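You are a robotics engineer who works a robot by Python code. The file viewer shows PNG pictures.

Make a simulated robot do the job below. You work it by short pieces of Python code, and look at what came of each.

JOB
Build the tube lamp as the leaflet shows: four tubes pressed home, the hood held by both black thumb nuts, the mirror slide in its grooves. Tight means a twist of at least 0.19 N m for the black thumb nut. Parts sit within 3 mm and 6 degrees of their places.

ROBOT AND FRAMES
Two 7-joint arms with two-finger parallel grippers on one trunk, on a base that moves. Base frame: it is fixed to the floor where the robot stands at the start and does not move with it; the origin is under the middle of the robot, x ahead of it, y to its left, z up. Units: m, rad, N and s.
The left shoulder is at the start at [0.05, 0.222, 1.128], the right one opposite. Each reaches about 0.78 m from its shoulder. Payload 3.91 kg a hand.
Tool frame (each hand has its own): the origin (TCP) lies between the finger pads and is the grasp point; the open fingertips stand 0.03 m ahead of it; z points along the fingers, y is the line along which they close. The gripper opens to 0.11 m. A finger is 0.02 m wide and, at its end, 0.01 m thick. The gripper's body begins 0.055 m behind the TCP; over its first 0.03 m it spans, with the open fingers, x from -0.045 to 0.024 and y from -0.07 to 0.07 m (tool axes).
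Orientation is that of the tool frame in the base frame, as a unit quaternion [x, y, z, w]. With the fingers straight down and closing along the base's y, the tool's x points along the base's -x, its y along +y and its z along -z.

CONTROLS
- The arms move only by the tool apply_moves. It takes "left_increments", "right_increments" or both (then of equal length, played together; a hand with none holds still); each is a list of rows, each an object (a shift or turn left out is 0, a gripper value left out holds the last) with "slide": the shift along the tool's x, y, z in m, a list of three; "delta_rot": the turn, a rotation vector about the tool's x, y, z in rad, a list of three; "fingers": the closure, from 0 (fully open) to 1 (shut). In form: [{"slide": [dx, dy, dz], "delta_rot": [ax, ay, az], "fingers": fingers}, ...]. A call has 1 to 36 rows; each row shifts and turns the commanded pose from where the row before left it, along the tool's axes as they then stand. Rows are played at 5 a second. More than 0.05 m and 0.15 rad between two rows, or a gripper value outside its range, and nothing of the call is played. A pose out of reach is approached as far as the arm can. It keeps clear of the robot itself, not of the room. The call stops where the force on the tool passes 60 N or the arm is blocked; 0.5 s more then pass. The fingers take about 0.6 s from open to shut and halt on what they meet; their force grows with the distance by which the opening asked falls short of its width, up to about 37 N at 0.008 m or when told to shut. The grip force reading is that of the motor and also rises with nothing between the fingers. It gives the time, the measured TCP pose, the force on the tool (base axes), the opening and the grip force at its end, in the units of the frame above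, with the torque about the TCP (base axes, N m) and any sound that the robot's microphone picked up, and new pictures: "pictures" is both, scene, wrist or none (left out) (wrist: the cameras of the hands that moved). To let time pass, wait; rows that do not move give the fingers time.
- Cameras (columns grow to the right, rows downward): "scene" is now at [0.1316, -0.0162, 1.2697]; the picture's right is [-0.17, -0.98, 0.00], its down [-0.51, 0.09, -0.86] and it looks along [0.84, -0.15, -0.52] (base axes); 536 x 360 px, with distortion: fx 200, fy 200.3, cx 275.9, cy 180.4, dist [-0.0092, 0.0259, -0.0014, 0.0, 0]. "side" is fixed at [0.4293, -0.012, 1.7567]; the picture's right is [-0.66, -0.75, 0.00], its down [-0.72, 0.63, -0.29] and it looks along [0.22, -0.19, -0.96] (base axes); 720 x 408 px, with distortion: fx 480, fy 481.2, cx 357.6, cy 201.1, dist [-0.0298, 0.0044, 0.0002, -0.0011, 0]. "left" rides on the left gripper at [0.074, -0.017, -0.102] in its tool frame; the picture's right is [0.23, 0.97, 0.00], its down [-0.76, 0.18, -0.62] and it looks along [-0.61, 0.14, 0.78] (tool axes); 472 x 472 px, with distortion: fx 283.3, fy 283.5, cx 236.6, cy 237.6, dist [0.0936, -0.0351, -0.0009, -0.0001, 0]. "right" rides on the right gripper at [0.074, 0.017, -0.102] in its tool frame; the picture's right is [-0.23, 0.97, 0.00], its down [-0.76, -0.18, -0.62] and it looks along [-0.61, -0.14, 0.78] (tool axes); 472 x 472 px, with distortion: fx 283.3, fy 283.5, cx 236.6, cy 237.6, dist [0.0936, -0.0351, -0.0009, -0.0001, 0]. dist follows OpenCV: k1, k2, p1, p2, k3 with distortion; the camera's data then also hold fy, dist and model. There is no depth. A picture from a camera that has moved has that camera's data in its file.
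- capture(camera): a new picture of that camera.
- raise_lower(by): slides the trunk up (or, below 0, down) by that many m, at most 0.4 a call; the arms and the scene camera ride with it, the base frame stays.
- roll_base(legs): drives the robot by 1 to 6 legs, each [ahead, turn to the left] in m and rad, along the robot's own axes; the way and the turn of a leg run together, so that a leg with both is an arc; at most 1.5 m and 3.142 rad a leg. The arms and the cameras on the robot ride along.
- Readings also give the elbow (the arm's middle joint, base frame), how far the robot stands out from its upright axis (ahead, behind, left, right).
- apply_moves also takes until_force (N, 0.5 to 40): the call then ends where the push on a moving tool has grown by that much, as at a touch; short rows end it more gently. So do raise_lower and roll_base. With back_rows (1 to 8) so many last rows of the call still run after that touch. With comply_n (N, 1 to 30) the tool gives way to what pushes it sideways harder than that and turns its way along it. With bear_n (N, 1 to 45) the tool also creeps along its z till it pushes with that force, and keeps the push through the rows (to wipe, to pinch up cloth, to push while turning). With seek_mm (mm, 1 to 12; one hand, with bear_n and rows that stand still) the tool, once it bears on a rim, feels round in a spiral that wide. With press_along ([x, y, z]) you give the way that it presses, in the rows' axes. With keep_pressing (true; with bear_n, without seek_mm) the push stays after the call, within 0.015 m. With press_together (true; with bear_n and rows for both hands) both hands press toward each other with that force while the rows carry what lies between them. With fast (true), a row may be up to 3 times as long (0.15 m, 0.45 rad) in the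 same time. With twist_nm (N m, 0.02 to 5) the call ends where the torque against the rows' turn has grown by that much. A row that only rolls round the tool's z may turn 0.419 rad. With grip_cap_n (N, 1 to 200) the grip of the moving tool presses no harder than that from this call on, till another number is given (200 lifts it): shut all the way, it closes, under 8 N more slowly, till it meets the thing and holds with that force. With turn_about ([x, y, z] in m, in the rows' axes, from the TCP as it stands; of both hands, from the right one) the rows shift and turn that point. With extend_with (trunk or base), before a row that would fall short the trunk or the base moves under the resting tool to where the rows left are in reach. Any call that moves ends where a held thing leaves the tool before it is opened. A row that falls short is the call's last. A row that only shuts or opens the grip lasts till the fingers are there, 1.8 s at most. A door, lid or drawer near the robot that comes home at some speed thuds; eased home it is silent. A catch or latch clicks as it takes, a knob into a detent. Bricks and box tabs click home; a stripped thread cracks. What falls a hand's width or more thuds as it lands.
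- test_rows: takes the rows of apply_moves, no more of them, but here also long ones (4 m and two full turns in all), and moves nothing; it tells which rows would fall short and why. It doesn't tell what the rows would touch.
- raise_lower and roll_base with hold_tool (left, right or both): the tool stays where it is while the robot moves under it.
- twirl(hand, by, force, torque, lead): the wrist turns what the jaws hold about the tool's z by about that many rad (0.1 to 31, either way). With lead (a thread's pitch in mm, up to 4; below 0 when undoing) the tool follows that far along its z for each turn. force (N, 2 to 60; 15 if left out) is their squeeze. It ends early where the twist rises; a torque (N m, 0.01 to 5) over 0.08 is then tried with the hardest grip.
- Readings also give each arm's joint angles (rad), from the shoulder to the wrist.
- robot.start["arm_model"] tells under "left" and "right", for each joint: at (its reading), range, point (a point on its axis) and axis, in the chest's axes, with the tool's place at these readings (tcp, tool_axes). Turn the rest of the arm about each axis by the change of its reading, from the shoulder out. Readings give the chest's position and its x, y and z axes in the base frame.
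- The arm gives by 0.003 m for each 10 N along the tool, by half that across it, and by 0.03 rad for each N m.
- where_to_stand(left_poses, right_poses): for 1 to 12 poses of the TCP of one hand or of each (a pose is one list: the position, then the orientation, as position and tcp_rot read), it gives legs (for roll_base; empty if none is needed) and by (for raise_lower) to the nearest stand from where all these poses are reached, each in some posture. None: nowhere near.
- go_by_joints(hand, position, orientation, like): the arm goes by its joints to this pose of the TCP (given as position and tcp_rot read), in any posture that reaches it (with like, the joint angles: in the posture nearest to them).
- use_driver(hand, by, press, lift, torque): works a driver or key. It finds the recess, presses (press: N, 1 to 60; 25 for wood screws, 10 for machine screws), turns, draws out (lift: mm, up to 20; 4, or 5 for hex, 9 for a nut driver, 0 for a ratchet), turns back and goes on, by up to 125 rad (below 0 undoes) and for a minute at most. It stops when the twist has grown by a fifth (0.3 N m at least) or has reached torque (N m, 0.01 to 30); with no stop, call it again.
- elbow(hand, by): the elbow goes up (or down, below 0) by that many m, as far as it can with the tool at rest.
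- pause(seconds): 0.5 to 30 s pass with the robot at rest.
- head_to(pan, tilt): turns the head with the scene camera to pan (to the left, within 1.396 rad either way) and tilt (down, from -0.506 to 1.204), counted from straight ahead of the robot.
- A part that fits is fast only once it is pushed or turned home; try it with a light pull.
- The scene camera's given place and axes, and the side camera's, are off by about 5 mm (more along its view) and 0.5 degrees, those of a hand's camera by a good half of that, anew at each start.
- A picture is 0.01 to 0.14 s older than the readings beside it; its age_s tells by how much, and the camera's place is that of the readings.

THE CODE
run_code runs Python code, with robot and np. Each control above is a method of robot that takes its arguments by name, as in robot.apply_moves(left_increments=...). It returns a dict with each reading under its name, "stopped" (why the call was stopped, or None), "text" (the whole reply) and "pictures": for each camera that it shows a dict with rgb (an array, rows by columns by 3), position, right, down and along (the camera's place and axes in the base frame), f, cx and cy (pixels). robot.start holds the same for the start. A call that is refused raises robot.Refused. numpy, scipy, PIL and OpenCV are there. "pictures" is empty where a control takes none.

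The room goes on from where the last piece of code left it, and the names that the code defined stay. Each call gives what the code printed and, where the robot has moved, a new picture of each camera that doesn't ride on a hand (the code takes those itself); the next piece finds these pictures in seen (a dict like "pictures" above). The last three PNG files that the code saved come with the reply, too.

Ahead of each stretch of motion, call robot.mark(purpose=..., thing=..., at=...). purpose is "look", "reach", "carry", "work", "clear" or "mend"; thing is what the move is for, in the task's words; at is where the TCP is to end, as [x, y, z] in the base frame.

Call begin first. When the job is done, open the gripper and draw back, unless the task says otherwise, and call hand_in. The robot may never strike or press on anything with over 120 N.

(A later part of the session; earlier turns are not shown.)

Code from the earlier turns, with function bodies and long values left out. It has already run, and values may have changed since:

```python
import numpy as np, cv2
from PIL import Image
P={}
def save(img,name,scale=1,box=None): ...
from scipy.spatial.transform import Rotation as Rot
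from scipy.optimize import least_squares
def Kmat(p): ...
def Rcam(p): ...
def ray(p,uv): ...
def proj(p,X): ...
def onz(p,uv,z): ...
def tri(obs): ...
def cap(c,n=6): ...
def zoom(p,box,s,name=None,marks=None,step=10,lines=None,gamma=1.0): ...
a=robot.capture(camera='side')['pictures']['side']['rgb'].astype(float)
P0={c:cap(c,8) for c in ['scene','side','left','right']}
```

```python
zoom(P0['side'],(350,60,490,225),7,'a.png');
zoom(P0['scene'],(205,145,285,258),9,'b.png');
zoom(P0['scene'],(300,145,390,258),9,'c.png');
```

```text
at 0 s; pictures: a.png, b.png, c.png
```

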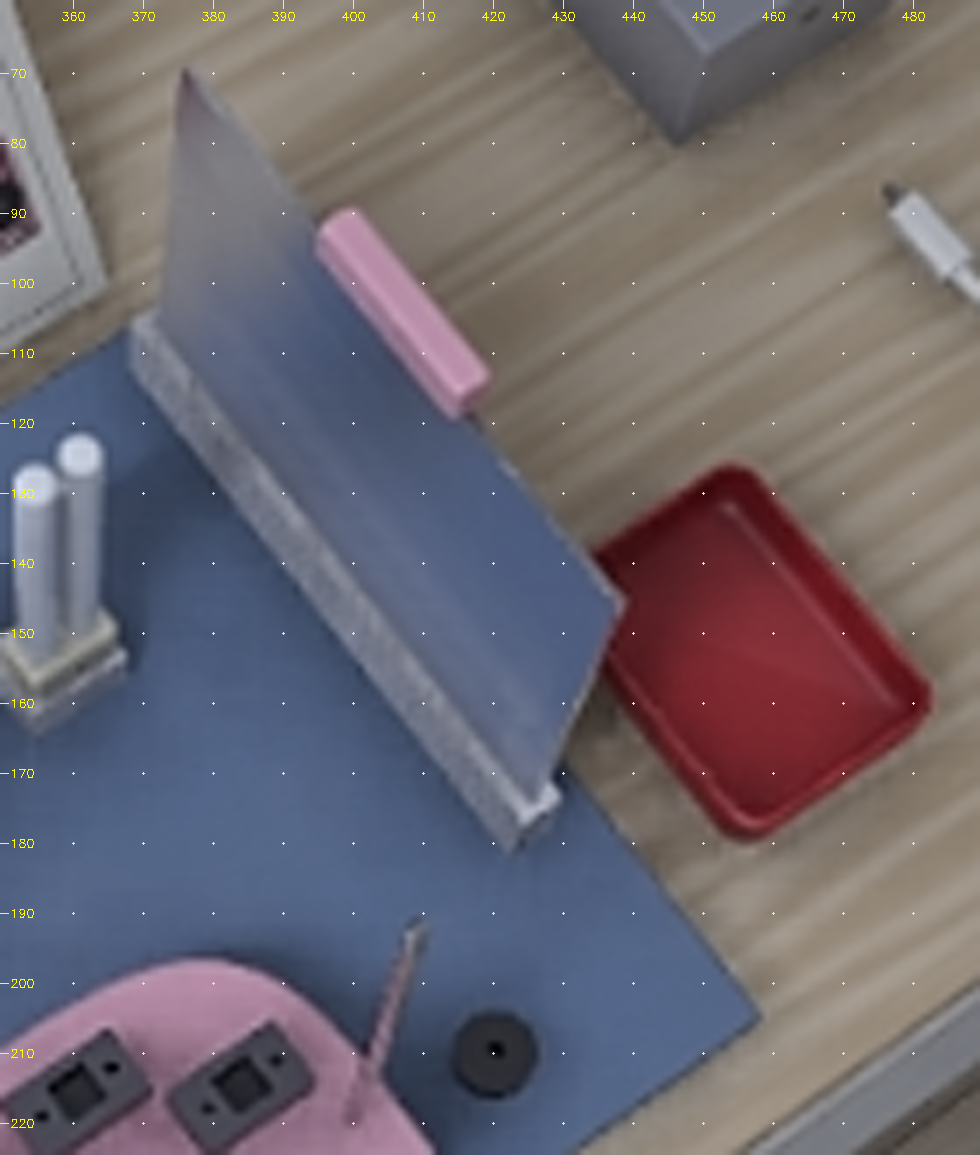

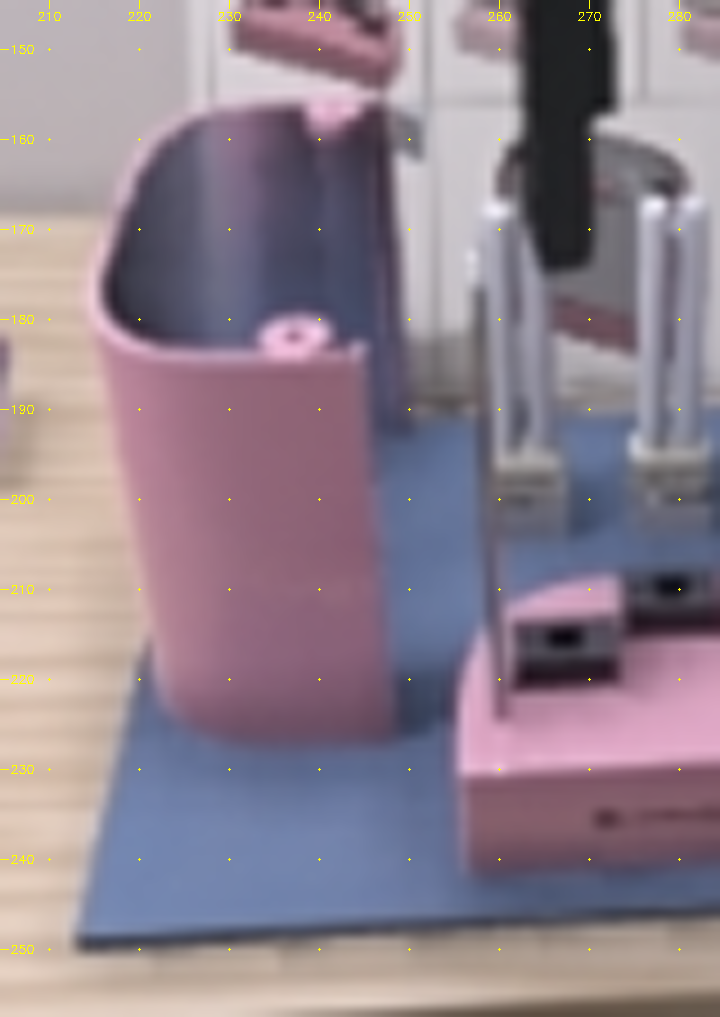

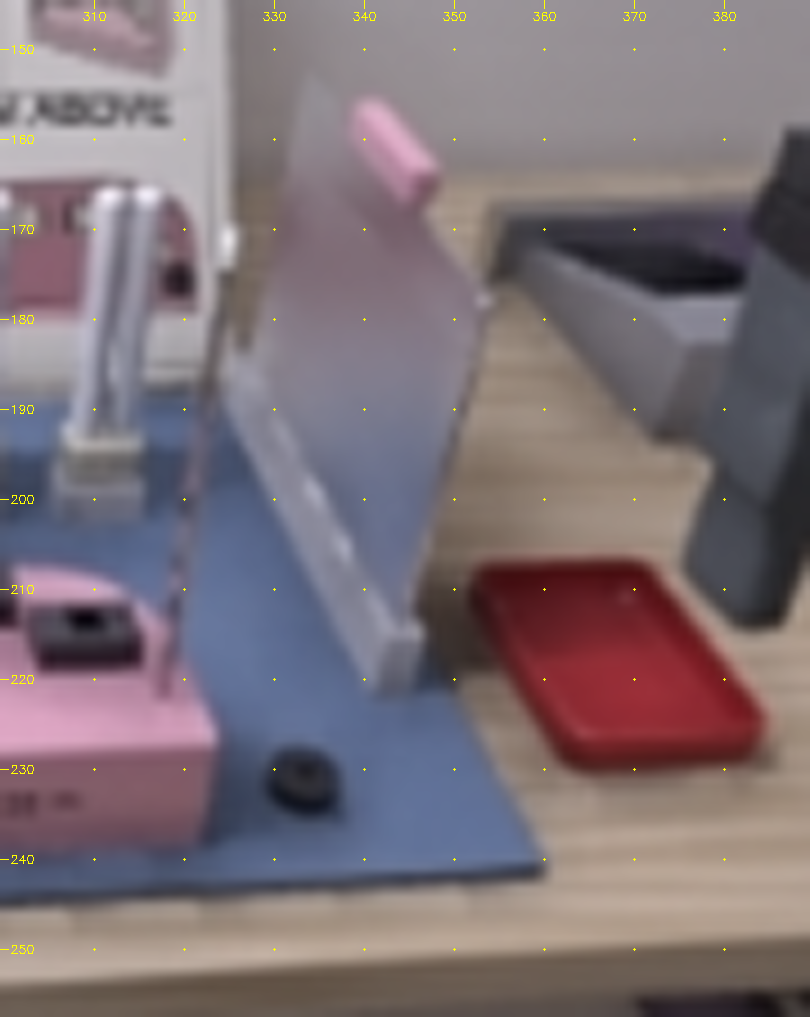

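```python
V={}  # view name -> (camera name, picture)
for c in P0: V[c+'0']=(c,P0[c])
OBS={}
OBS['side0']=dict(S1=(328.3,252.7),S2=(337.8,231.0),S3=(360.4,215.4),S4=(384.1,214.3),S1l=(323.2,256.2),S1r=(333.3,249.2),S2l=(332.7,234.5),S2r=(342.8,227.6),S3l=(355.3,218.9),S3r=(365.5,211.9),S4l=(379.2,217.7),S4r=(389.0,210.9),
 FL=(327.5,284.5),FR=(411.5,224.3),RLf=(326,271),RLt=(318.4,254.3),RRf=(399.6,219.5),RRt=(409,192),NA=(420.3,209.4),NB=(335.4,189.1),ML=(279,332),MR=(458.3,204.8),Ln=(271.7,254.0),Lf=(218.5,173.4),
 T1a=(270.4,183.2),T1b=(277.4,178.5),T2a=(299.0,164.6),T2b=(305.9,160.1),T3a=(327.0,146.4),T3b=(333.9,142.2),T4a=(354.5,128.7),T4b=(361.0,124.4),SLf=(376,69),SLn=(438.7,145.3))
OBS['scene0']=dict(S1=(267.4,215.3),S2=(279.0,209.6),S3=(295.5,208.9),S4=(309,213.4),FL=(255.5,230.5),FR=(323.5,227.2),RLf=(260.1,224.2),RLt=(257.2,172.5),RRf=(317.7,221.8),RRt=(325,170),NA=(333.5,230.2),NB=(290.5,204.5),ML=(213,248.8),MR=(360.2,240.8),Ln=(237.1,181.8),Lf=(241.5,156.7),
 T1a=(259.7,167.8),T2a=(277.1,167.3),T2b=(281.4,167.2),T3a=(294.6,166.7),T3b=(298.9,166.6),T4a=(311.7,166.2),T4b=(315.9,166.1),SLn=(353.5,177.8),SLf=(333.5,152))
OBS['left0']=dict(NA=(21.9,125.2),FR=(40.3,131),FL=(188.3,179),S1r=(150,199.3),S1l=(165.4,203.4),S1=(157.6,201.4),S2r=(122.3,204.4),S2l=(137.9,208.7),S2=(130.1,206.6),S4r=(56,171.3),RLf=(176.5,188.5),RRf=(52,150),RLt=(150,268.5),Ln=(197.7,276.4),ML=(265.5,179.7))
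OBS['right0']=dict(NA=(278.7,213.5),MR=(227.7,194.8),FR=(311.8,212.8),S4=(338.3,242.2),S4l=(346.7,241.5),S3r=(355.6,253.2),S3l=(372.6,251.9),S3=(364.1,252.5),RRf=(320.7,225.5))
CAMS=['scene','side','left','right']
COR={c:np.zeros(6) for c in CAMS}
def corr(p,c,x=None):
    x=COR[c] if x is None else x
    R=Rcam(p); R2=R@Rot.from_rotvec(x[3:]).as_matrix()
    q=dict(p); q['position']=np.array(p['position'])+R@x[:3]; q['right'],q['down'],q['along']=R2[:,0],R2[:,1],R2[:,2]; return q
def bundle(extra=None,verbose=True):
    global PT
    cnt={}
    for v in OBS:
        for k in OBS[v]: cnt.setdefault(k,[]).append(v)
    names=[k for k in cnt if len(cnt[k])>=2]
    X0=np.array([tri([(V[v][1],OBS[v][k]) for v in cnt[k]])[0] for k in names])
    idx={k:i for i,k in enumerate(names)}
    def res(x):
        X=x[24:].reshape(-1,3); r=[]
        for i,c in enumerate(CAMS):
            s=1 if i<2 else 0.55
            r+=list(x[6*i:6*i+3]/(np.array([.003,.003,.005])*s))+list(x[6*i+3:6*i+6]/(0.006*s))
        for v in OBS:
            c,p=V[v]; i=CAMS.index(c); q=corr(p,c,x[6*i:6*i+6])
            ks=[k for k in OBS[v] if k in idx]
            if ks: r+=list(((proj(q,X[[idx[k] for k in ks]])-np.array([OBS[v][k] for k in ks]))/0.4).ravel())
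        if extra: r+=list(extra({k:X[idx[k]] for k in names}))
        return np.array(r)
    s=least_squares(res,np.r_[np.concatenate([COR[c] for c in CAMS]),X0.ravel()],x_scale=0.001,loss='soft_l1',f_scale=2)
    for i,c in enumerate(CAMS): COR[c]=s.x[6*i:6*i+6]
    X=s.x[24:].reshape(-1,3); PT={k:X[idx[k]] for k in names}
    sd=np.sqrt(np.diag(np.linalg.inv(s.jac.T@s.jac)))
    if verbose:
        for i,c in enumerate(CAMS): print(c,np.round(COR[c]*1000,1),np.round(sd[6*i:6*i+6]*1000,1))
        for k in names: print(k,np.round(PT[k],4),np.round(sd[24+3*idx[k]:27+3*idx[k]]*1000,1),[(v,*[float(t) for t in np.round(proj(corr(V[v][1],V[v][0]),PT[k])[0]-OBS[v][k],1)]) for v in cnt[k] if np.abs(proj(corr(V[v][1],V[v][0]),PT[k])[0]-OBS[v][k]).max()>0.6])
    return s
def extra(X):
    r=[]
    for g in (['S1','S2','S3','S4','S1l','S1r','S2l','S2r','S3l','S3r','S4l','S4r'],['FL','FR','RLf','RRf'],['ML','MR'],['RLt','RRt'],['Ln','Lf'],['NA','NB'],['SLn','SLf'],['T1a','T1b','T2a','T2b','T3a','T3b','T4a','T4b']):
        g=[k for k in g if k in X]
        z=np.array([X[k][2] for k in g]); r+=list((z-z.mean())/0.0003)
    r+=list((X['RLt']-X['RLf'])[:2]/0.0005)+list((X['RRt']-X['RRf'])[:2]/0.0005)
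    return r
np.set_printoptions(suppress=True,linewidth=170)
s=bundle(extra)
```

```text
scene [  0.8   0.4 -10.4  -2.    4.9  -0.4] [2.1 2.1 2.5 3.4 3.4 2.5]
side [-1.4  3.2 -2.8 -7.6  0.7  2. ] [2.2 2.5 3.7 2.7 2.5 2.9]
left [-0.9 -0.9  0.5  2.2  1.7 -1.6] [1.4 1.4 2.  2.8 2.6 2.4]
right [ 0.5  1.4  1.8 -1.8  0.2  4.1] [1.5 1.5 2.3 3.1 3.1 3.2]
S1 [ 0.5837 -0.073   0.869 ] [2.7 1.5 3.5] []
S2 [ 0.6035 -0.1134  0.869 ] [2.9 1.5 3.5] []
S3 [ 0.5979 -0.1653  0.869 ] [2.9 1.6 3.5] []
S4 [ 0.5695 -0.2008  0.869 ] [2.7 1.6 3.5] []
S1l [ 0.5848 -0.0612  0.869 ] [2.7 1.6 3.5] []
S1r [ 0.5827 -0.0843  0.869 ] [2.7 1.5 3.5] []
S2l [ 0.6046 -0.1017  0.869 ] [2.9 1.5 3.5] []
S2r [ 0.6022 -0.1249  0.869 ] [2.9 1.5 3.5] []
S3l [ 0.5993 -0.1536  0.869 ] [2.9 1.6 3.5] []
S3r [ 0.5966 -0.1771  0.869 ] [2.9 1.6 3.5] []
S4l [ 0.5708 -0.1894  0.869 ] [2.7 1.6 3.5] []
S4r [ 0.5683 -0.2126  0.869 ] [2.7 1.7 3.5] []
FL [ 0.5422 -0.0331  0.8542] [2.5 1.6 3.5] []
FR [ 0.5213 -0.2309  0.854 ] [2.4 1.6 3.5] []
RLf [ 0.5631 -0.0482  0.8542] [2.6 1.5 3.5] []
RLt [ 0.5631 -0.048   1.0305] [2.5 1.4 2.5] []
RRf [ 0.5449 -0.2205  0.8542] [2.5 1.6 3.5] []
RRt [ 0.5449 -0.2205  1.0306] [2.5 1.6 2.5] []
NA [ 0.5366 -0.2746  0.8175] [2.6 1.9 4. ] []
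NB [ 0.6839 -0.1728  0.8175] [3.5 1.8 4. ] []
ML [0.5404 0.0934 0.8036] [2.7 2.2 4.3] []
MR [ 0.494  -0.3449  0.8035] [2.5 2.3 4.3] []
Ln [0.6259 0.0066 0.9716] [2.9 1.7 3. ] []
Lf [ 0.7977 -0.0116  0.9716] [4.  1.9 3. ] []
T1a [ 0.7299 -0.0696  0.9558] [3.6 1.7 3.2] []
T2a [ 0.7236 -0.1295  0.9558] [3.6 1.7 3.2] []
T2b [ 0.7221 -0.1442  0.9558] [3.6 1.7 3.2] []
T3a [ 0.7173 -0.1896  0.9558] [3.6 1.8 3.2] []
T3b [ 0.7153 -0.2043  0.9558] [3.6 1.8 3.2] []
T4a [ 0.7108 -0.2497  0.9558] [3.5 1.9 3.2] []
T4b [ 0.7094 -0.2643  0.9558] [3.5 2.  3.2] []
SLf [ 0.7682 -0.3528  0.9761] [4.  2.5 3.3] []
SLn [ 0.5821 -0.3338  0.976 ] [2.9 2.3 3.3] []
at 0 s; pictures: none, as the robot has not moved
```

```python
YAW=np.arctan2(*( (PT['RLf']-PT['RRf'])[[0,1]]*[-1,1])); print(np.degrees(YAW))
U=np.array([np.cos(YAW),np.sin(YAW),0]);Vv=np.array([-np.sin(YAW),np.cos(YAW),0]);Z=np.array([0,0,1.])
O=(PT['RLf']+PT['RRf'])/2
for k in PT: print(k,np.round(np.array([U,Vv,Z])@(PT[k]-O)*1000,1),end='; ')
print()
def Rdown(a):
    # tool z down, tool x at heading a (rad)
    x=np.array([np.cos(a),np.sin(a),0]);z=-Z;return np.stack([x,np.cross(z,x),z],1)
def pose(p,R): return [float(t) for t in list(p)+list(Rot.from_matrix(R).as_quat())]
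Rl=Rdown(YAW+np.pi/2); Rb=Rdown(YAW+np.pi)
rp=[pose([0.729,-0.077,0.95],Rl),pose([0.729,-0.077,1.06],Rl),pose([0.71,-0.257,0.95],Rl),pose([0.584,-0.073,0.99],Rl),pose([0.684,-0.173,0.836],Rl),pose([0.537,-0.275,0.836],Rl),pose([0.675,-0.343,1.0],Rb),pose([0.54,-0.133,1.22],Rl),pose([0.563,-0.048,1.055],Rl)]
lp=[pose([0.72,0.06,0.97],Rb),pose([0.72,0.06,1.2],Rb),pose([0.62,-0.14,1.21],Rl),pose([0.62,-0.14,1.02],Rl)]
print(robot.where_to_stand(left_poses=lp,right_poses=rp)['text'])
print(robot.where_to_stand(right_poses=rp)['text'])
print(robot.where_to_stand(left_poses=lp)['text'])
```

```text
-6.032682942523802
S1 [23.1 64.2 14.8]; S2 [47.  26.  14.8]; S3 [ 46.9 -26.2  14.8]; S4 [ 22.4 -64.5  14.8]; S1l [23.  76.  14.8]; S1r [23.3 52.8 14.8]; S2l [47.  37.8 14.8]; S2r [47.  14.5 14.8]; S3l [ 47.1 -14.4  14.8]; S3r [ 46.8 -38.   14.8]; S4l [ 22.5 -53.   14.8]; S4r [ 22.5 -76.3  14.8]; FL [-22.4  99.4  -0. ]; FR [-22.4 -99.5  -0.2]; RLf [-0.  86.6 -0. ]; RLt [  0.   86.9 176.3]; RRf [ -0.  -86.6   0. ]; RRt [  0.  -86.6 176.4]; NA [  -2.5 -141.3  -36.7]; NB [133.3 -24.6 -36.7]; ML [-37.5 225.1 -50.6]; MR [ -37.5 -215.7  -50.7]; Ln [ 56.7 147.7 117.4]; Lf [229.5 147.7 117.3]; T1a [168.1  82.9 101.6]; T2a [168.2  22.7 101.6]; T2b [168.2   7.9 101.6]; T3a [168.2 -37.8 101.6]; T3b [167.8 -52.6 101.6]; T4a [168.  -98.2 101.6]; T4b [ 168.2 -112.9  101.6]; SLf [ 235.9 -194.8  121.8]; SLn [  48.9 -195.4  121.8]; 
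legs: None
by: None
legs: [[0.15, 0.0], [0.0, 0.524]]
by: 0.0
legs: [[0.15, 0.0], [0.0, -0.524]]
by: 0.1
at 0 s; pictures: scene, side
```

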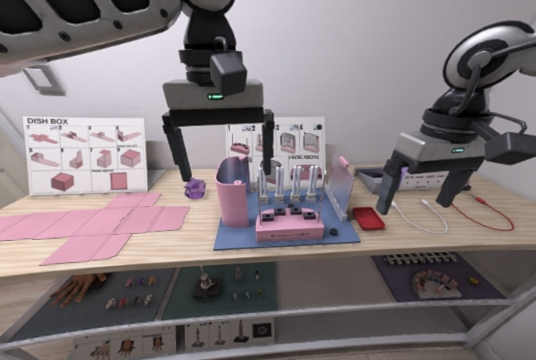

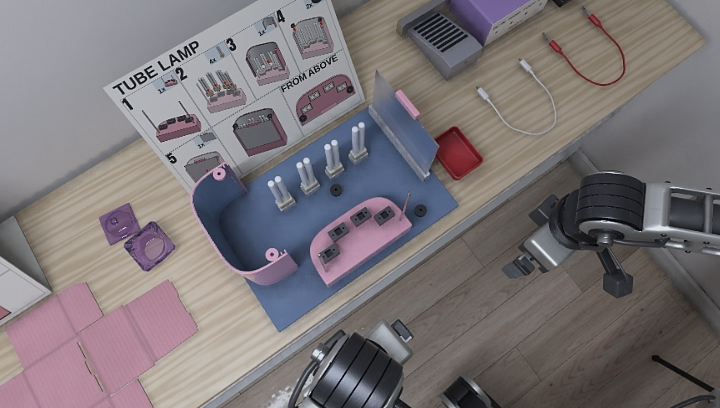

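```python
for x in [0.68,0.72,0.75,0.78,0.81,0.84,0.87]:
    r=robot.where_to_stand(left_poses=[pose([x,0.2,0.95],Rl)],right_poses=[pose([x-0.03,-0.24,0.95],Rl)])
    print(x,r['text'].replace('\n',' '))
# bench edge
for uv in [(200,405),(400,270),(560,155)]:
    X=onz(corr(P0['side'],'side'),uv,0.80);print(X,X@U)
zoom(P0['side'],(160,120,720,408),2,'a.png',step=40);
zoom(P0['scene'],(0,0,536,360),2,'b.png',step=40);
```

```text
0.68 legs: [[0.15, 0.0]] by: 0.0
0.72 legs: [[0.0, 0.785], [0.3182, 0.0], [0.0, -0.785]] by: 0.0
0.75 legs: [[0.0, 0.785], [0.3182, 0.0], [0.0, -0.785]] by: 0.0
0.78 legs: None by: None
0.81 legs: None by: None
0.84 legs: None by: None
0.87 legs: None by: None
[0.53490572 0.28735674 0.8       ] 0.5017434998924503
[ 0.47466327 -0.16286377  0.8       ] 0.48915092089271295
[ 0.42796065 -0.58969707  0.8       ] 0.48756530393039293
at 0 s; pictures: scene, side, a.png, b.png
```

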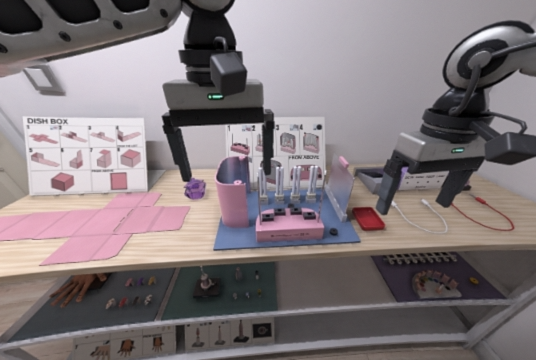

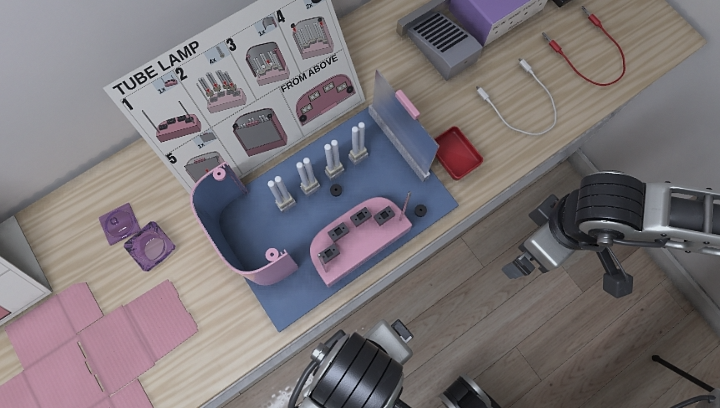

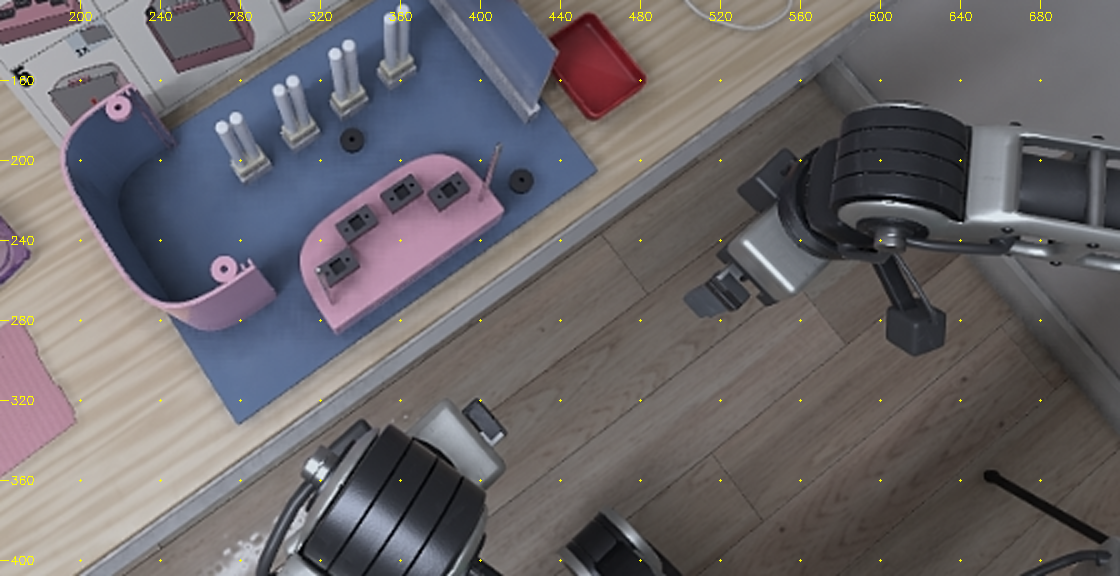

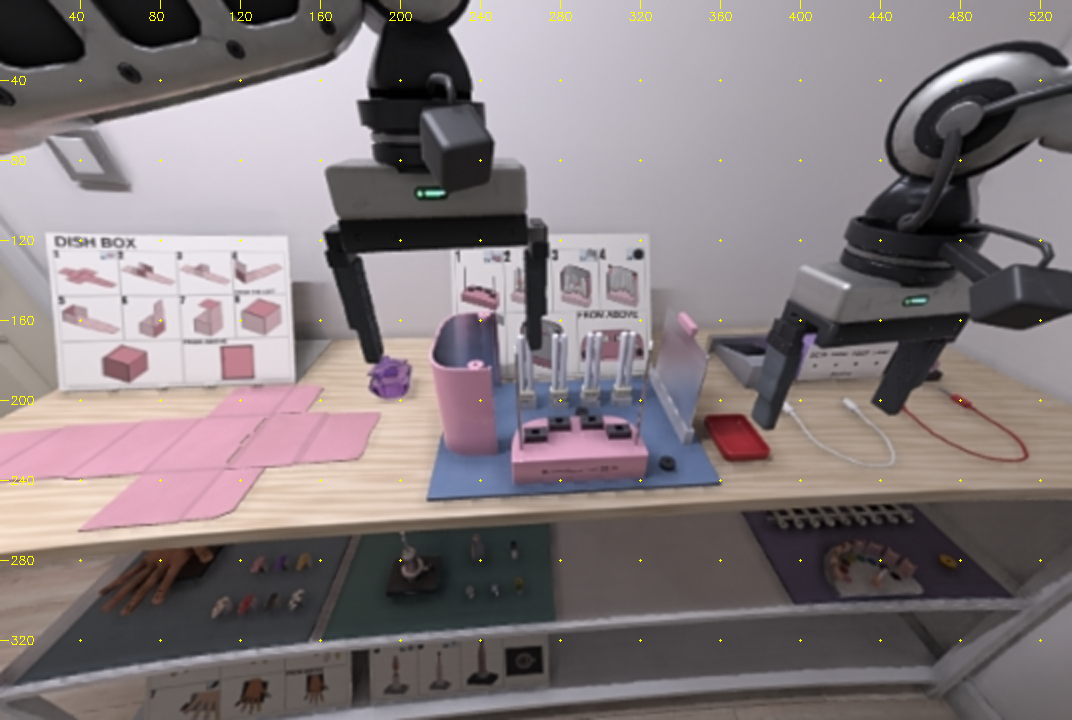

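```python
AM=robot.start['arm_model']
def fk(h,q,full=False):
    m=AM[h];T=np.eye(4);pts=[]
    for i in range(7):
        a=np.array(m['axis'][i]);a/=np.linalg.norm(a);p=np.array(m['point'][i])
        pts.append(T[:3,:3]@p+T[:3,3])
        R=Rot.from_rotvec(a*(q[i]-m['at'][i])).as_matrix();A=np.eye(4);A[:3,:3]=R;A[:3,3]=p-R@p;T=T@A
    p=T[:3,:3]@np.array(m['tcp'])+T[:3,3];R=T[:3,:3]@np.array(m['tool_axes']).T
    return (p,R,pts) if full else (p,R)
def ik(h,p,R,q0,chest,hd):
    Rc=Rot.from_euler('z',hd).as_matrix();pc=Rc.T@(np.array(p)-chest);Rt=Rc.T@R
    lo,hi=np.array(AM[h]['range']).T
    def f(q):
        a,b=fk(h,q);return np.r_[(a-pc)*100,Rot.from_matrix(b@Rt.T).as_rotvec()*20,(q-q0)*0.05]
    s=least_squares(f,np.clip(q0,lo+1e-3,hi-1e-3),bounds=(lo,hi));return s.x,np.linalg.norm(s.fun[:3])*10,Rc@fk(h,s.x,True)[2][3]+chest
ch=np.array([0.187,-0.01,1.128])
for h,pl in (('right',rp),('left',lp)):
    q=np.array(robot.start[h+'_joint angles'])
    for p in pl:
        q,e,el=ik(h,p[:3],Rot.from_quat(p[3:]).as_matrix(),q,ch,-0.105);print(h,np.round(p[:3],3),np.round(q,2),round(e,1),np.round(el,2))
# the same poses as the robot would see them after the drive, tested from here
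def rel(p):
    Rc=Rot.from_euler('z',-0.105).as_matrix();return Rc.T@(np.array(p[:3])-[0.187,-0.01,0]),Rc.T@Rot.from_quat(p[3:]).as_matrix()
def rows_between(p0,R0,lst):
    rows=[]
    for p,R in lst:
        rows.append(dict(slide=[float(t) for t in R0.T@(p-p0)],delta_rot=[float(t) for t in Rot.from_matrix(R0.T@R).as_rotvec()]));p0,R0=p,R
    return rows
S=robot.start
print(robot.test_rows(right_increments=rows_between(np.array(S['right_position']),Rot.from_quat(S['right_tcp_rot']).as_matrix(),[rel(p) for p in rp]),left_increments=[dict(slide=[0,0.25,0])]+[{}]*(len(rp)-1))['text'])
print(robot.test_rows(left_increments=rows_between(np.array(S['left_position']),Rot.from_quat(S['left_tcp_rot']).as_matrix(),[rel(p) for p in lp]),right_increments=[dict(slide=[0,-0.1,0])]+[{}]*(len(lp)-1))['text'])
```

```text
right [ 0.729 -0.077  0.95 ] [-1.15  2.57  1.09  1.73 -1.28  0.92 -0.54] 96.3 [ 0.44 -0.41  1.22]
right [ 0.729 -0.077  1.06 ] [-1.15  2.57  1.35  1.63 -1.25  1.2  -0.55] 83.1 [ 0.44 -0.41  1.23]
right [ 0.71  -0.257  0.95 ] [-1.15  2.57  0.95  1.43 -1.16  1.18 -0.89] 19.0 [ 0.44 -0.41  1.22]
right [ 0.584 -0.073  0.99 ] [-1.15  2.57  1.28  1.98 -1.28  1.2  -0.24] 43.5 [ 0.44 -0.41  1.23]
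right [ 0.684 -0.173  0.836] [-1.15  2.57  0.76  1.77 -1.31  0.74 -0.6 ] 70.7 [ 0.44 -0.41  1.22]
right [ 0.537 -0.275  0.836] [-1.07  2.46  0.54  2.04 -1.48  0.79 -0.46] 0.0 [ 0.41 -0.44  1.23]
right [ 0.675 -0.343  1.   ] [-1.07  2.43  0.95  1.38 -1.14  1.39 -2.63] 0.0 [ 0.41 -0.44  1.23]
right [ 0.54  -0.133  1.22 ] [-0.83  2.57  1.57  1.69 -0.89  1.78 -0.35] 19.9 [ 0.39 -0.4   1.3 ]
right [ 0.563 -0.048  1.055] [-1.15  2.57  1.49  1.99 -1.2   1.34 -0.17] 48.6 [ 0.44 -0.41  1.23]
left [0.72 0.06 0.97] [ 1.67  0.46 -1.63  1.34  1.66 -1.58  0.88] 0.0 [0.54 0.29 1.16]
left [0.72 0.06 1.2 ] [ 2.05  0.24 -1.5   0.86  1.82 -2.01  0.69] 0.0 [0.52 0.23 1.26]
left [ 0.62 -0.14  1.21] [ 2.1  -0.26 -1.36  0.64  1.84 -2.01 -0.55] 0.0 [0.49 0.09 1.27]
left [ 0.62 -0.14  1.02] [ 1.74 -0.06 -1.52  1.2   1.71 -1.67 -0.3 ] 0.0 [0.55 0.14 1.18]
right hand would fall short: row 1, 2, 3, 4, 5, 6, 8, 9 (row 1: joint 1, 2 at its end (1 is at the shoulder); short by 0.163 m and 0.681 rad; no clear posture reaches the last pose from here; it does with the base 0.1 m ahead and 0.0 to the left and the trunk moved by -0.15; it does with the tool turned by [0.367, -0.367, 0.0] rad about the base axes; with extend_with the robot looks for a place from which the rows are in reach)
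every row is in reach
at 0 s; pictures: scene, side
```

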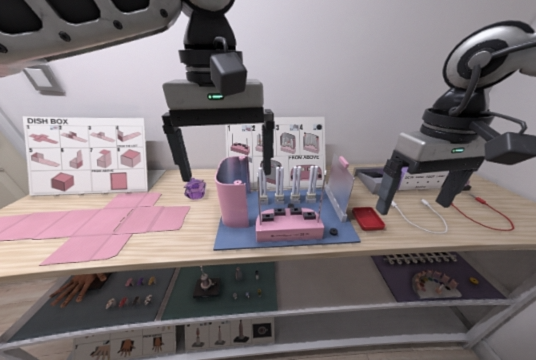

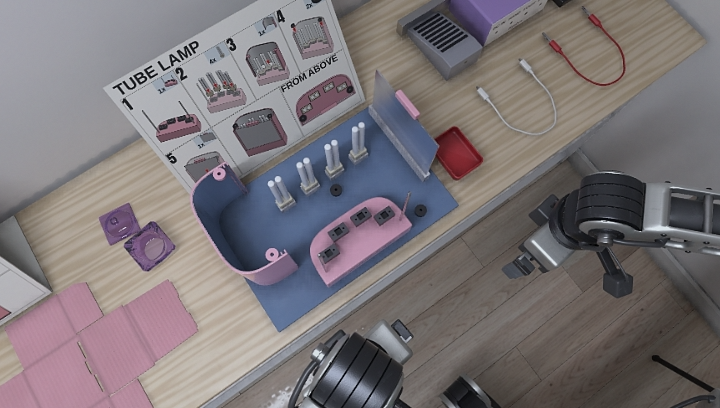

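```python
q0=np.array(S['right_joint angles'])
Rc=Rot.from_euler('z',-0.105).as_matrix()
for seed in ([1.7,0.4,1.6,1.0,-1.6,1.6,-1.0],[2.0,0.3,2.0,1.0,-1.0,1.6,-1.0],[1.5,0.4,1.0,1.0,-2.0,1.8,-1.0]):
    q,e,el=ik('right',[0.70,-0.257,1.06],Rl,np.array(seed),ch,-0.105);print(np.round(q,2),e,el)
    for t in np.linspace(0,1,9):
        p,R,pts=fk('right',q0+(q-q0)*t,True);print('  ',np.round(Rc@p+ch,3),np.round((Rc@R)[:,2],2),np.round(Rc@pts[3]+ch,2))
    for p in rp:
        q,e,el=ik('right',p[:3],Rot.from_quat(p[3:]).as_matrix(),q,ch,-0.105);print('     ',np.round(p[:3],3),np.round(q,2),round(e,1),np.round(el,2))
for uv in [(590,178),(700,292)]: print(onz(corr(P0['side'],'side'),uv,0.0))
```

```text
[ 2.3  -0.4   2.57  1.19  0.7   1.36 -1.91] 4.164404596595281 [ 0.44265006 -0.15360165  1.30008136]
   [ 0.509 -0.346  1.08 ] [ 0. -0. -1.] [ 0.25 -0.47  1.31]
   [ 0.496 -0.311  1.255] [ 0.47  0.48 -0.74] [ 0.19 -0.51  1.24]
   [ 0.361 -0.333  1.401] [ 0.57  0.81 -0.14] [ 0.19 -0.53  1.15]
   [ 0.166 -0.413  1.414] [0.16 0.9  0.39] [ 0.24 -0.53  1.08]
   [ 0.042 -0.52   1.27 ] [-0.47  0.74  0.47] [ 0.33 -0.5   1.05]
   [ 0.094 -0.601  1.062] [-0.9   0.43  0.07] [ 0.42 -0.44  1.07]
   [ 0.309 -0.596  0.929] [-0.86  0.13 -0.5 ] [ 0.48 -0.36  1.15]
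   [ 0.558 -0.476  0.945] [-0.46 -0.02 -0.89] [ 0.49 -0.26  1.23]
   [ 0.703 -0.26   1.061] [-0.01  0.01 -1.  ] [ 0.44 -0.15  1.3 ]
      [ 0.729 -0.077  0.95 ] [ 1.61 -0.4   2.57  0.03  0.61  1.69 -1.19] 24.8 [ 0.5  -0.16  1.12]
      [ 0.729 -0.077  1.06 ] [ 1.82 -0.4   2.57  0.03  0.67  1.85 -1.18] 18.0 [ 0.5  -0.16  1.18]
      [ 0.71  -0.257  0.95 ] [ 2.08 -0.4   2.57  1.2   0.79  1.16 -1.94] 6.4 [ 0.47 -0.16  1.25]
      [ 0.584 -0.073  0.99 ] [ 1.66 -0.4   2.57  0.03  0.74  2.01 -1.16] 115.4 [ 0.5  -0.16  1.14]
      [ 0.684 -0.173  0.836] [ 1.38 -0.24  2.53  0.03  0.56  1.6  -1.34] 53.0 [ 0.5  -0.21  1.06]
      [ 0.537 -0.275  0.836] [ 2.03 -0.4   2.57  1.94  1.37  0.86 -2.8 ] 33.2 [ 0.48 -0.16  1.24]
      [ 0.675 -0.343  1.   ] [ 2.08 -0.28  2.57  1.    0.42  1.35 -3.  ] 39.4 [ 0.48 -0.19  1.25]
      [ 0.54  -0.133  1.22 ] [ 2.68 -0.4   2.57  1.11  0.75  2.01 -1.8 ] 94.1 [ 0.36 -0.15  1.37]
      [ 0.563 -0.048  1.055] [ 1.8  -0.4   2.57  0.03  0.87  2.01 -1.12] 144.1 [ 0.5  -0.16  1.17]
[ 2.3  -0.4   2.57  1.19  0.7   1.36 -1.91] 4.164264766392879 [ 0.44264973 -0.15360162  1.30008179]
   [ 0.509 -0.346  1.08 ] [ 0. -0. -1.] [ 0.25 -0.47  1.31]
   [ 0.496 -0.311  1.255] [ 0.47  0.48 -0.74] [ 0.19 -0.51  1.24]
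   [ 0.361 -0.333  1.401] [ 0.57  0.81 -0.14] [ 0.19 -0.53  1.15]
   [ 0.166 -0.413  1.414] [0.16 0.9  0.39] [ 0.24 -0.53  1.08]
   [ 0.042 -0.52   1.27 ] [-0.47  0.74  0.47] [ 0.33 -0.5   1.05]
   [ 0.094 -0.601  1.062] [-0.9   0.43  0.07] [ 0.42 -0.44  1.07]
   [ 0.309 -0.596  0.929] [-0.86  0.13 -0.5 ] [ 0.48 -0.36  1.15]
   [ 0.558 -0.476  0.945] [-0.46 -0.02 -0.89] [ 0.49 -0.26  1.23]
   [ 0.703 -0.26   1.061] [-0.01  0.01 -1.  ] [ 0.44 -0.15  1.3 ]
      [ 0.729 -0.077  0.95 ] [ 1.61 -0.4   2.57  0.03  0.61  1.69 -1.19] 24.8 [ 0.5  -0.16  1.12]
      [ 0.729 -0.077  1.06 ] [ 1.82 -0.4   2.57  0.03  0.67  1.85 -1.18] 18.0 [ 0.5  -0.16  1.18]
      [ 0.71  -0.257  0.95 ] [ 2.08 -0.4   2.57  1.2   0.79  1.16 -1.94] 6.4 [ 0.47 -0.16  1.25]
      [ 0.584 -0.073  0.99 ] [ 1.66 -0.4   2.57  0.03  0.74  2.01 -1.16] 115.4 [ 0.5  -0.16  1.14]
      [ 0.684 -0.173  0.836] [ 1.38 -0.24  2.53  0.03  0.56  1.6  -1.34] 53.0 [ 0.5  -0.21  1.06]
      [ 0.537 -0.275  0.836] [ 2.03 -0.4   2.57  1.94  1.37  0.86 -2.8 ] 33.2 [ 0.48 -0.16  1.24]
      [ 0.675 -0.343  1.   ] [ 2.08 -0.28  2.57  1.    0.42  1.35 -3.  ] 39.4 [ 0.48 -0.19  1.25]
      [ 0.54  -0.133  1.22 ] [ 2.68 -0.4   2.57  1.11  0.75  2.01 -1.8 ] 94.1 [ 0.36 -0.15  1.37]
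      [ 0.563 -0.048  1.055] [ 1.8  -0.4   2.57  0.03  0.87  2.01 -1.12] 144.1 [ 0.5  -0.16  1.17]
[ 1.55  0.48 -1.09  1.23 -1.76  2.01 -0.88] 0.002041486939449192 [ 0.47091519 -0.386765    1.13174245]
   [ 0.509 -0.346  1.08 ] [ 0. -0. -1.] [ 0.25 -0.47  1.31]
   [ 0.507 -0.419  1.091] [ 0.11  0.08 -0.99] [ 0.21 -0.5   1.26]
   [ 0.504 -0.469  1.074] [ 0.18  0.17 -0.97] [ 0.19 -0.52  1.2 ]
   [ 0.516 -0.487  1.039] [ 0.2   0.28 -0.94] [ 0.2  -0.53  1.14]
   [ 0.546 -0.474  1.004] [ 0.17  0.37 -0.91] [ 0.24 -0.53  1.09]
   [ 0.589 -0.434  0.984] [ 0.1   0.41 -0.9 ] [ 0.3  -0.51  1.06]
   [ 0.635 -0.377  0.988] [ 0.02  0.37 -0.93] [ 0.37 -0.48  1.06]
   [ 0.674 -0.316  1.014] [-0.02  0.23 -0.97] [ 0.43 -0.44  1.08]
   [ 0.7   -0.257  1.06 ] [ 0.  0. -1.] [ 0.47 -0.39  1.13]
      [ 0.729 -0.077  0.95 ] [ 1.43  0.03 -1.22  0.94 -1.9   1.76 -0.71] 0.0 [ 0.51 -0.26  1.09]
      [ 0.729 -0.077  1.06 ] [ 1.64 -0.03 -1.14  0.82 -1.82  1.92 -0.75] 0.0 [ 0.51 -0.24  1.16]
      [ 0.71  -0.257  0.95 ] [ 1.36  0.51 -1.16  1.26 -1.85  1.8  -0.9 ] 0.0 [ 0.46 -0.39  1.08]
      [ 0.584 -0.073  0.99 ] [ 1.37  0.27 -1.16  1.74 -1.72  1.95 -0.17] 0.0 [ 0.49 -0.33  1.08]
      [ 0.684 -0.173  0.836] [ 1.19  0.4  -1.31  1.33 -1.93  1.58 -0.69] 0.0 [ 0.47 -0.36  1.03]
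      [ 0.537 -0.275  0.836] [ 1.05  0.99 -1.31  2.04 -1.9   1.53 -0.56] 0.0 [ 0.35 -0.49  1.04]
      [ 0.675 -0.343  1.   ] [ 1.49  0.77 -1.22  1.38 -1.69  1.84 -2.56] 0.0 [ 0.42 -0.45  1.12]
      [ 0.54  -0.133  1.22 ] [ 2.18  0.44 -1.4   1.56 -0.98  1.96 -0.28] 0.0 [ 0.43 -0.37  1.29]
      [ 0.563 -0.048  1.055] [ 1.92  0.27 -1.57  1.71 -1.23  1.61 -0.12] 0.0 [ 0.48 -0.32  1.23]
[ 0.28599147 -1.09222716  0.        ]
[-0.27776625 -1.06611051  0.        ]
at 0 s; pictures: none, as the robot has not moved
```

```python
ch0=np.array(S['chest position'])
for seed in ([1.8,0.6,-1.6,1.5,-1.4,1.6,-0.8],[1.6,0.7,-1.3,1.5,-1.5,1.8,-0.8]):
    q,e,el=ik('right',[0.45,-0.22,1.10],Rdown(np.pi/2),np.array(seed),ch0,0);print(np.round(q,2),e,el)
    for t in np.linspace(0,1,9):
        p,R,pts=fk('right',q0+(q-q0)*t,True);print('  ',np.round(p+ch0,3),np.round(R[:,2],2),np.round(pts[3]+ch0,2))
LAST=dict(robot.start)
def upd(r,show=True):
    global LAST
    LAST.update({k:v for k,v in r.items()})
    if show: print(r['text'])
    return r
def cur(h): return np.array(LAST[h+'_position'],float),Rot.from_quat(LAST[h+'_tcp_rot']).as_matrix()
def clos(w): return float(np.clip(1-w/0.11,0,1))
def path(p0,R0,wps,R1=None,vmax=0.04,wmax=0.13,blend=0.03,n=None,rot=(0,1)):
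    # rounded polyline with eased speed; returns poses
    pts=[np.array(p0,float)]+[np.array(w,float) for w in wps]; R1=R0 if R1 is None else R1
    D=[pts[0]]
    for i in range(1,len(pts)-1):
        a,b,c=pts[i-1:i+2]; la,lc=np.linalg.norm(a-b),np.linalg.norm(c-b)
        bl=blend[i-1] if np.ndim(blend) else blend
        s=b+(a-b)/la*min(bl,la*(0.5 if i>1 else 1)); e=b+(c-b)/lc*min(bl,lc*(0.5 if i<len(pts)-2 else 1))
        D+=[(1-t)**2*s+2*t*(1-t)*b+t*t*e for t in np.linspace(0,1,12)]
    D=np.array(D+[pts[-1]]); L=np.r_[0,np.cumsum(np.linalg.norm(np.diff(D,axis=0),axis=1))]
    rv=Rot.from_matrix(R0.T@R1).as_rotvec(); ang=np.linalg.norm(rv)/(rot[1]-rot[0])
    def prof(n):
        k=np.arange(n)+.5; w=np.minimum(1,np.minimum(k/1.6,(n-k)/2.2)); return np.cumsum(w)/w.sum(),w.max()/w.sum()
    if n is None:
        n=1
        while prof(n)[1]*L[-1]>vmax or prof(n)[1]*ang>wmax: n+=1
    out=[]
    for s in prof(n)[0]:
        p=np.array([np.interp(s*L[-1],L,D[:,j]) for j in range(3)])
        out.append((p,R0@Rot.from_rotvec(rv*np.clip((s-rot[0])/(rot[1]-rot[0]),0,1)).as_matrix()))
    return out
def plan(h,wps,R1=None,fingers=None,frow=0,start=None,**k):
    p0,R0=cur(h) if start is None else start
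    rows=rows_between(p0,R0,path(p0,R0,wps,R1,**k))
    if fingers is not None: rows[frow]['fingers']=fingers
    return rows
def W(u,v,z): return O*[1,1,0]+U*u/1000+Vv*v/1000+Z*z
def Lp(X): X=np.array(X); return np.array([(X-O)@U*1000,(X-O)@Vv*1000,X[2]*1000])
def mark(purpose,thing,at): robot.mark(purpose=purpose,thing=thing,at=[float(t) for t in at])
def err(h,p,R):
    a,b=cur(h); print(h,'lamp',np.round(Lp(a),1),'err mm',np.round((a-p)*1000,2),'mrad',np.round(Rot.from_matrix(b@R.T).as_rotvec()*1000,1))
```

```text
[ 1.95  0.79 -1.57  1.62 -1.28  1.83 -0.7 ] 0.00040159989721692043 [ 0.25669866 -0.41946964  1.21160742]
   [ 0.355 -0.3    1.081] [ 0.  0. -1.] [ 0.11 -0.45  1.31]
   [ 0.347 -0.36   1.09 ] [ 0.08  0.1  -0.99] [ 0.06 -0.48  1.27]
   [ 0.341 -0.392  1.077] [ 0.12  0.24 -0.96] [ 0.04 -0.51  1.22]
   [ 0.348 -0.394  1.054] [ 0.13  0.36 -0.92] [ 0.05 -0.52  1.17]
   [ 0.368 -0.371  1.036] [ 0.09  0.46 -0.88] [ 0.08 -0.52  1.12]
   [ 0.394 -0.33   1.032] [ 0.02  0.48 -0.88] [ 0.13 -0.51  1.11]
   [ 0.418 -0.284  1.042] [-0.04  0.41 -0.91] [ 0.19 -0.49  1.12]
   [ 0.437 -0.244  1.065] [-0.06  0.25 -0.97] [ 0.23 -0.46  1.15]
   [ 0.45 -0.22  1.1 ] [-0.  0. -1.] [ 0.26 -0.42  1.21]
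[ 1.74  0.77 -1.26  1.62 -1.42  1.98 -0.66] 0.0003441104228157726 [ 0.27259399 -0.41475617  1.17211745]
   [ 0.355 -0.3    1.081] [ 0.  0. -1.] [ 0.11 -0.45  1.31]
   [ 0.348 -0.359  1.091] [ 0.07  0.09 -0.99] [ 0.07 -0.48  1.27]
   [ 0.341 -0.393  1.08 ] [ 0.11  0.19 -0.97] [ 0.05 -0.51  1.22]
   [ 0.346 -0.401  1.059] [ 0.11  0.31 -0.95] [ 0.05 -0.52  1.16]
   [ 0.364 -0.384  1.04 ] [ 0.08  0.39 -0.92] [ 0.08 -0.52  1.12]
   [ 0.389 -0.349  1.033] [ 0.02  0.42 -0.91] [ 0.13 -0.51  1.1 ]
   [ 0.415 -0.304  1.041] [-0.04  0.36 -0.93] [ 0.19 -0.49  1.1 ]
   [ 0.436 -0.258  1.064] [-0.05  0.22 -0.97] [ 0.24 -0.45  1.12]
   [ 0.45 -0.22  1.1 ] [-0.  0. -1.] [ 0.27 -0.41  1.17]
at 0 s; pictures: none, as the robot has not moved
```

```python
mark('reach','tube',[0.44,-0.22,1.10])
r=upd(robot.go_by_joints(hand='right',position=[0.44,-0.22,1.10],orientation=pose([0,0,0],Rdown(np.pi/2))[3:],like=[1.93,0.81,-1.55,1.66,-1.28,1.83,-0.68]))
if r['stopped'] is None and abs(r['right_position'][2]-1.10)<0.01:
    mark('reach','tube',[0.605,-0.275,1.10])
    r=upd(robot.roll_base(legs=[[0.188,-0.106]]))
```

```text
clock: 4.6
left_position: [0.4038, 0.0116, 1.1502]
left_tcp_rot: [0.0, 1.0, 0.001, 0.0]
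left_contact_force: [0.3, -0.3, -1.0]
left_moment: [0.0, 0.0, -0.02]
left_width: 0.1101
left_finger_force: 0.1
left_joint angles: [1.99, 0.234, -1.41, 1.463, 1.963, -1.854, 1.321]
left_elbow: [0.316, 0.2732, 1.2528]
right_position: [0.4408, -0.2218, 1.0998]
right_tcp_rot: [0.707, 0.707, 0.0, -0.001]
right_contact_force: [-0.1, 0.0, -0.1]
right_moment: [0.01, 0.02, 0.01]
right_width: 0.1103
right_finger_force: 0.0
right_joint angles: [1.97, 0.813, -1.581, 1.667, -1.26, 1.82, -0.677]
right_elbow: [0.2518, -0.4226, 1.2151]
trunk travel left (down, up): [-0.37, 0.112]
robot x, y, heading: [0.0022, 0.0003, 0.001]
stands out: [0.511, 0.293, 0.334, 0.487]
chest position: [-0.0005, 0.0006, 1.1291]
chest axes: [[1.0, 0.0, 0.0], [0.0, 1.0, 0.0], [0.0, 0.0, 1.0]]
head pan, tilt: [-0.175, 0.545]
clock: 6.4
left_position: [0.5847, -0.0429, 1.1491]
left_tcp_rot: [0.054, 0.999, 0.001, 0.0]
left_contact_force: [0.7, -0.2, 1.0]
left_moment: [0.01, 0.01, -0.02]
left_width: 0.1101
left_finger_force: 0.0
left_joint angles: [1.99, 0.234, -1.41, 1.464, 1.963, -1.854, 1.321]
left_elbow: [0.5288, 0.2255, 1.2498]
right_position: [0.5972, -0.2752, 1.0994]
right_tcp_rot: [0.744, 0.668, 0.001, -0.001]
right_contact_force: [0.0, 0.6, 0.5]
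right_moment: [-0.02, 0.05, -0.03]
right_width: 0.1103
right_finger_force: 0.1
right_joint angles: [1.969, 0.815, -1.58, 1.674, -1.264, 1.817, -0.674]
right_elbow: [0.3871, -0.457, 1.2128]
trunk travel left (down, up): [-0.371, 0.112]
robot x, y, heading: [0.1828, -0.0103, -0.111]
stands out: [0.51, 0.293, 0.334, 0.488]
chest position: [0.1835, -0.0096, 1.128]
chest axes: [[0.9942, -0.1078, -0.0003], [0.1078, 0.9942, 0.0], [0.0003, -0.0001, 1.0]]
head pan, tilt: [-0.175, 0.545]
at 6 s; pictures: scene, side
```

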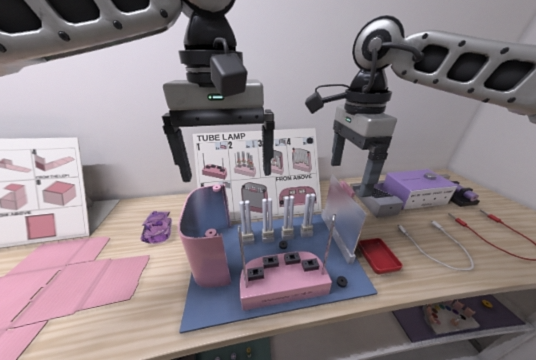

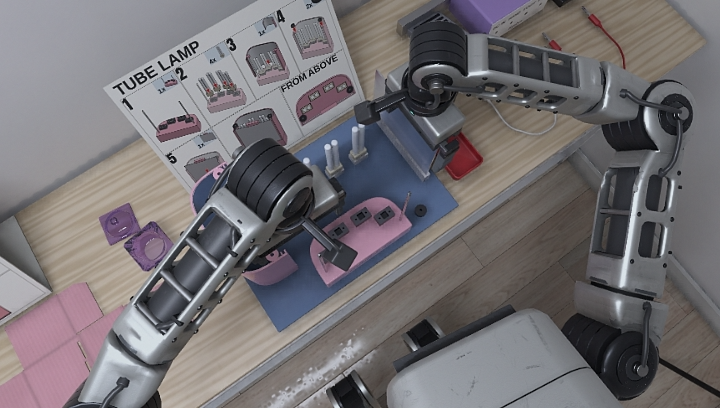

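```python
P1={c:cap(c,8) for c in ['scene','side','left','right']}
for c in ['scene','left','right']: V[c+'1']=(c,P1[c])
allp=lambda c,p:proj(corr(p,c),np.array(list(PT.values())))
zoom(P1['left'],(0,0,472,330),3,'a.png',allp('left',P1['left']),step=20);
zoom(P1['right'],(0,0,472,330),3,'b.png',allp('right',P1['right']),step=20);
zoom(P1['scene'],(170,120,390,340),6,'c.png',allp('scene',P1['scene']));
```

```text
at 6 s; pictures: a.png, b.png, c.png
```

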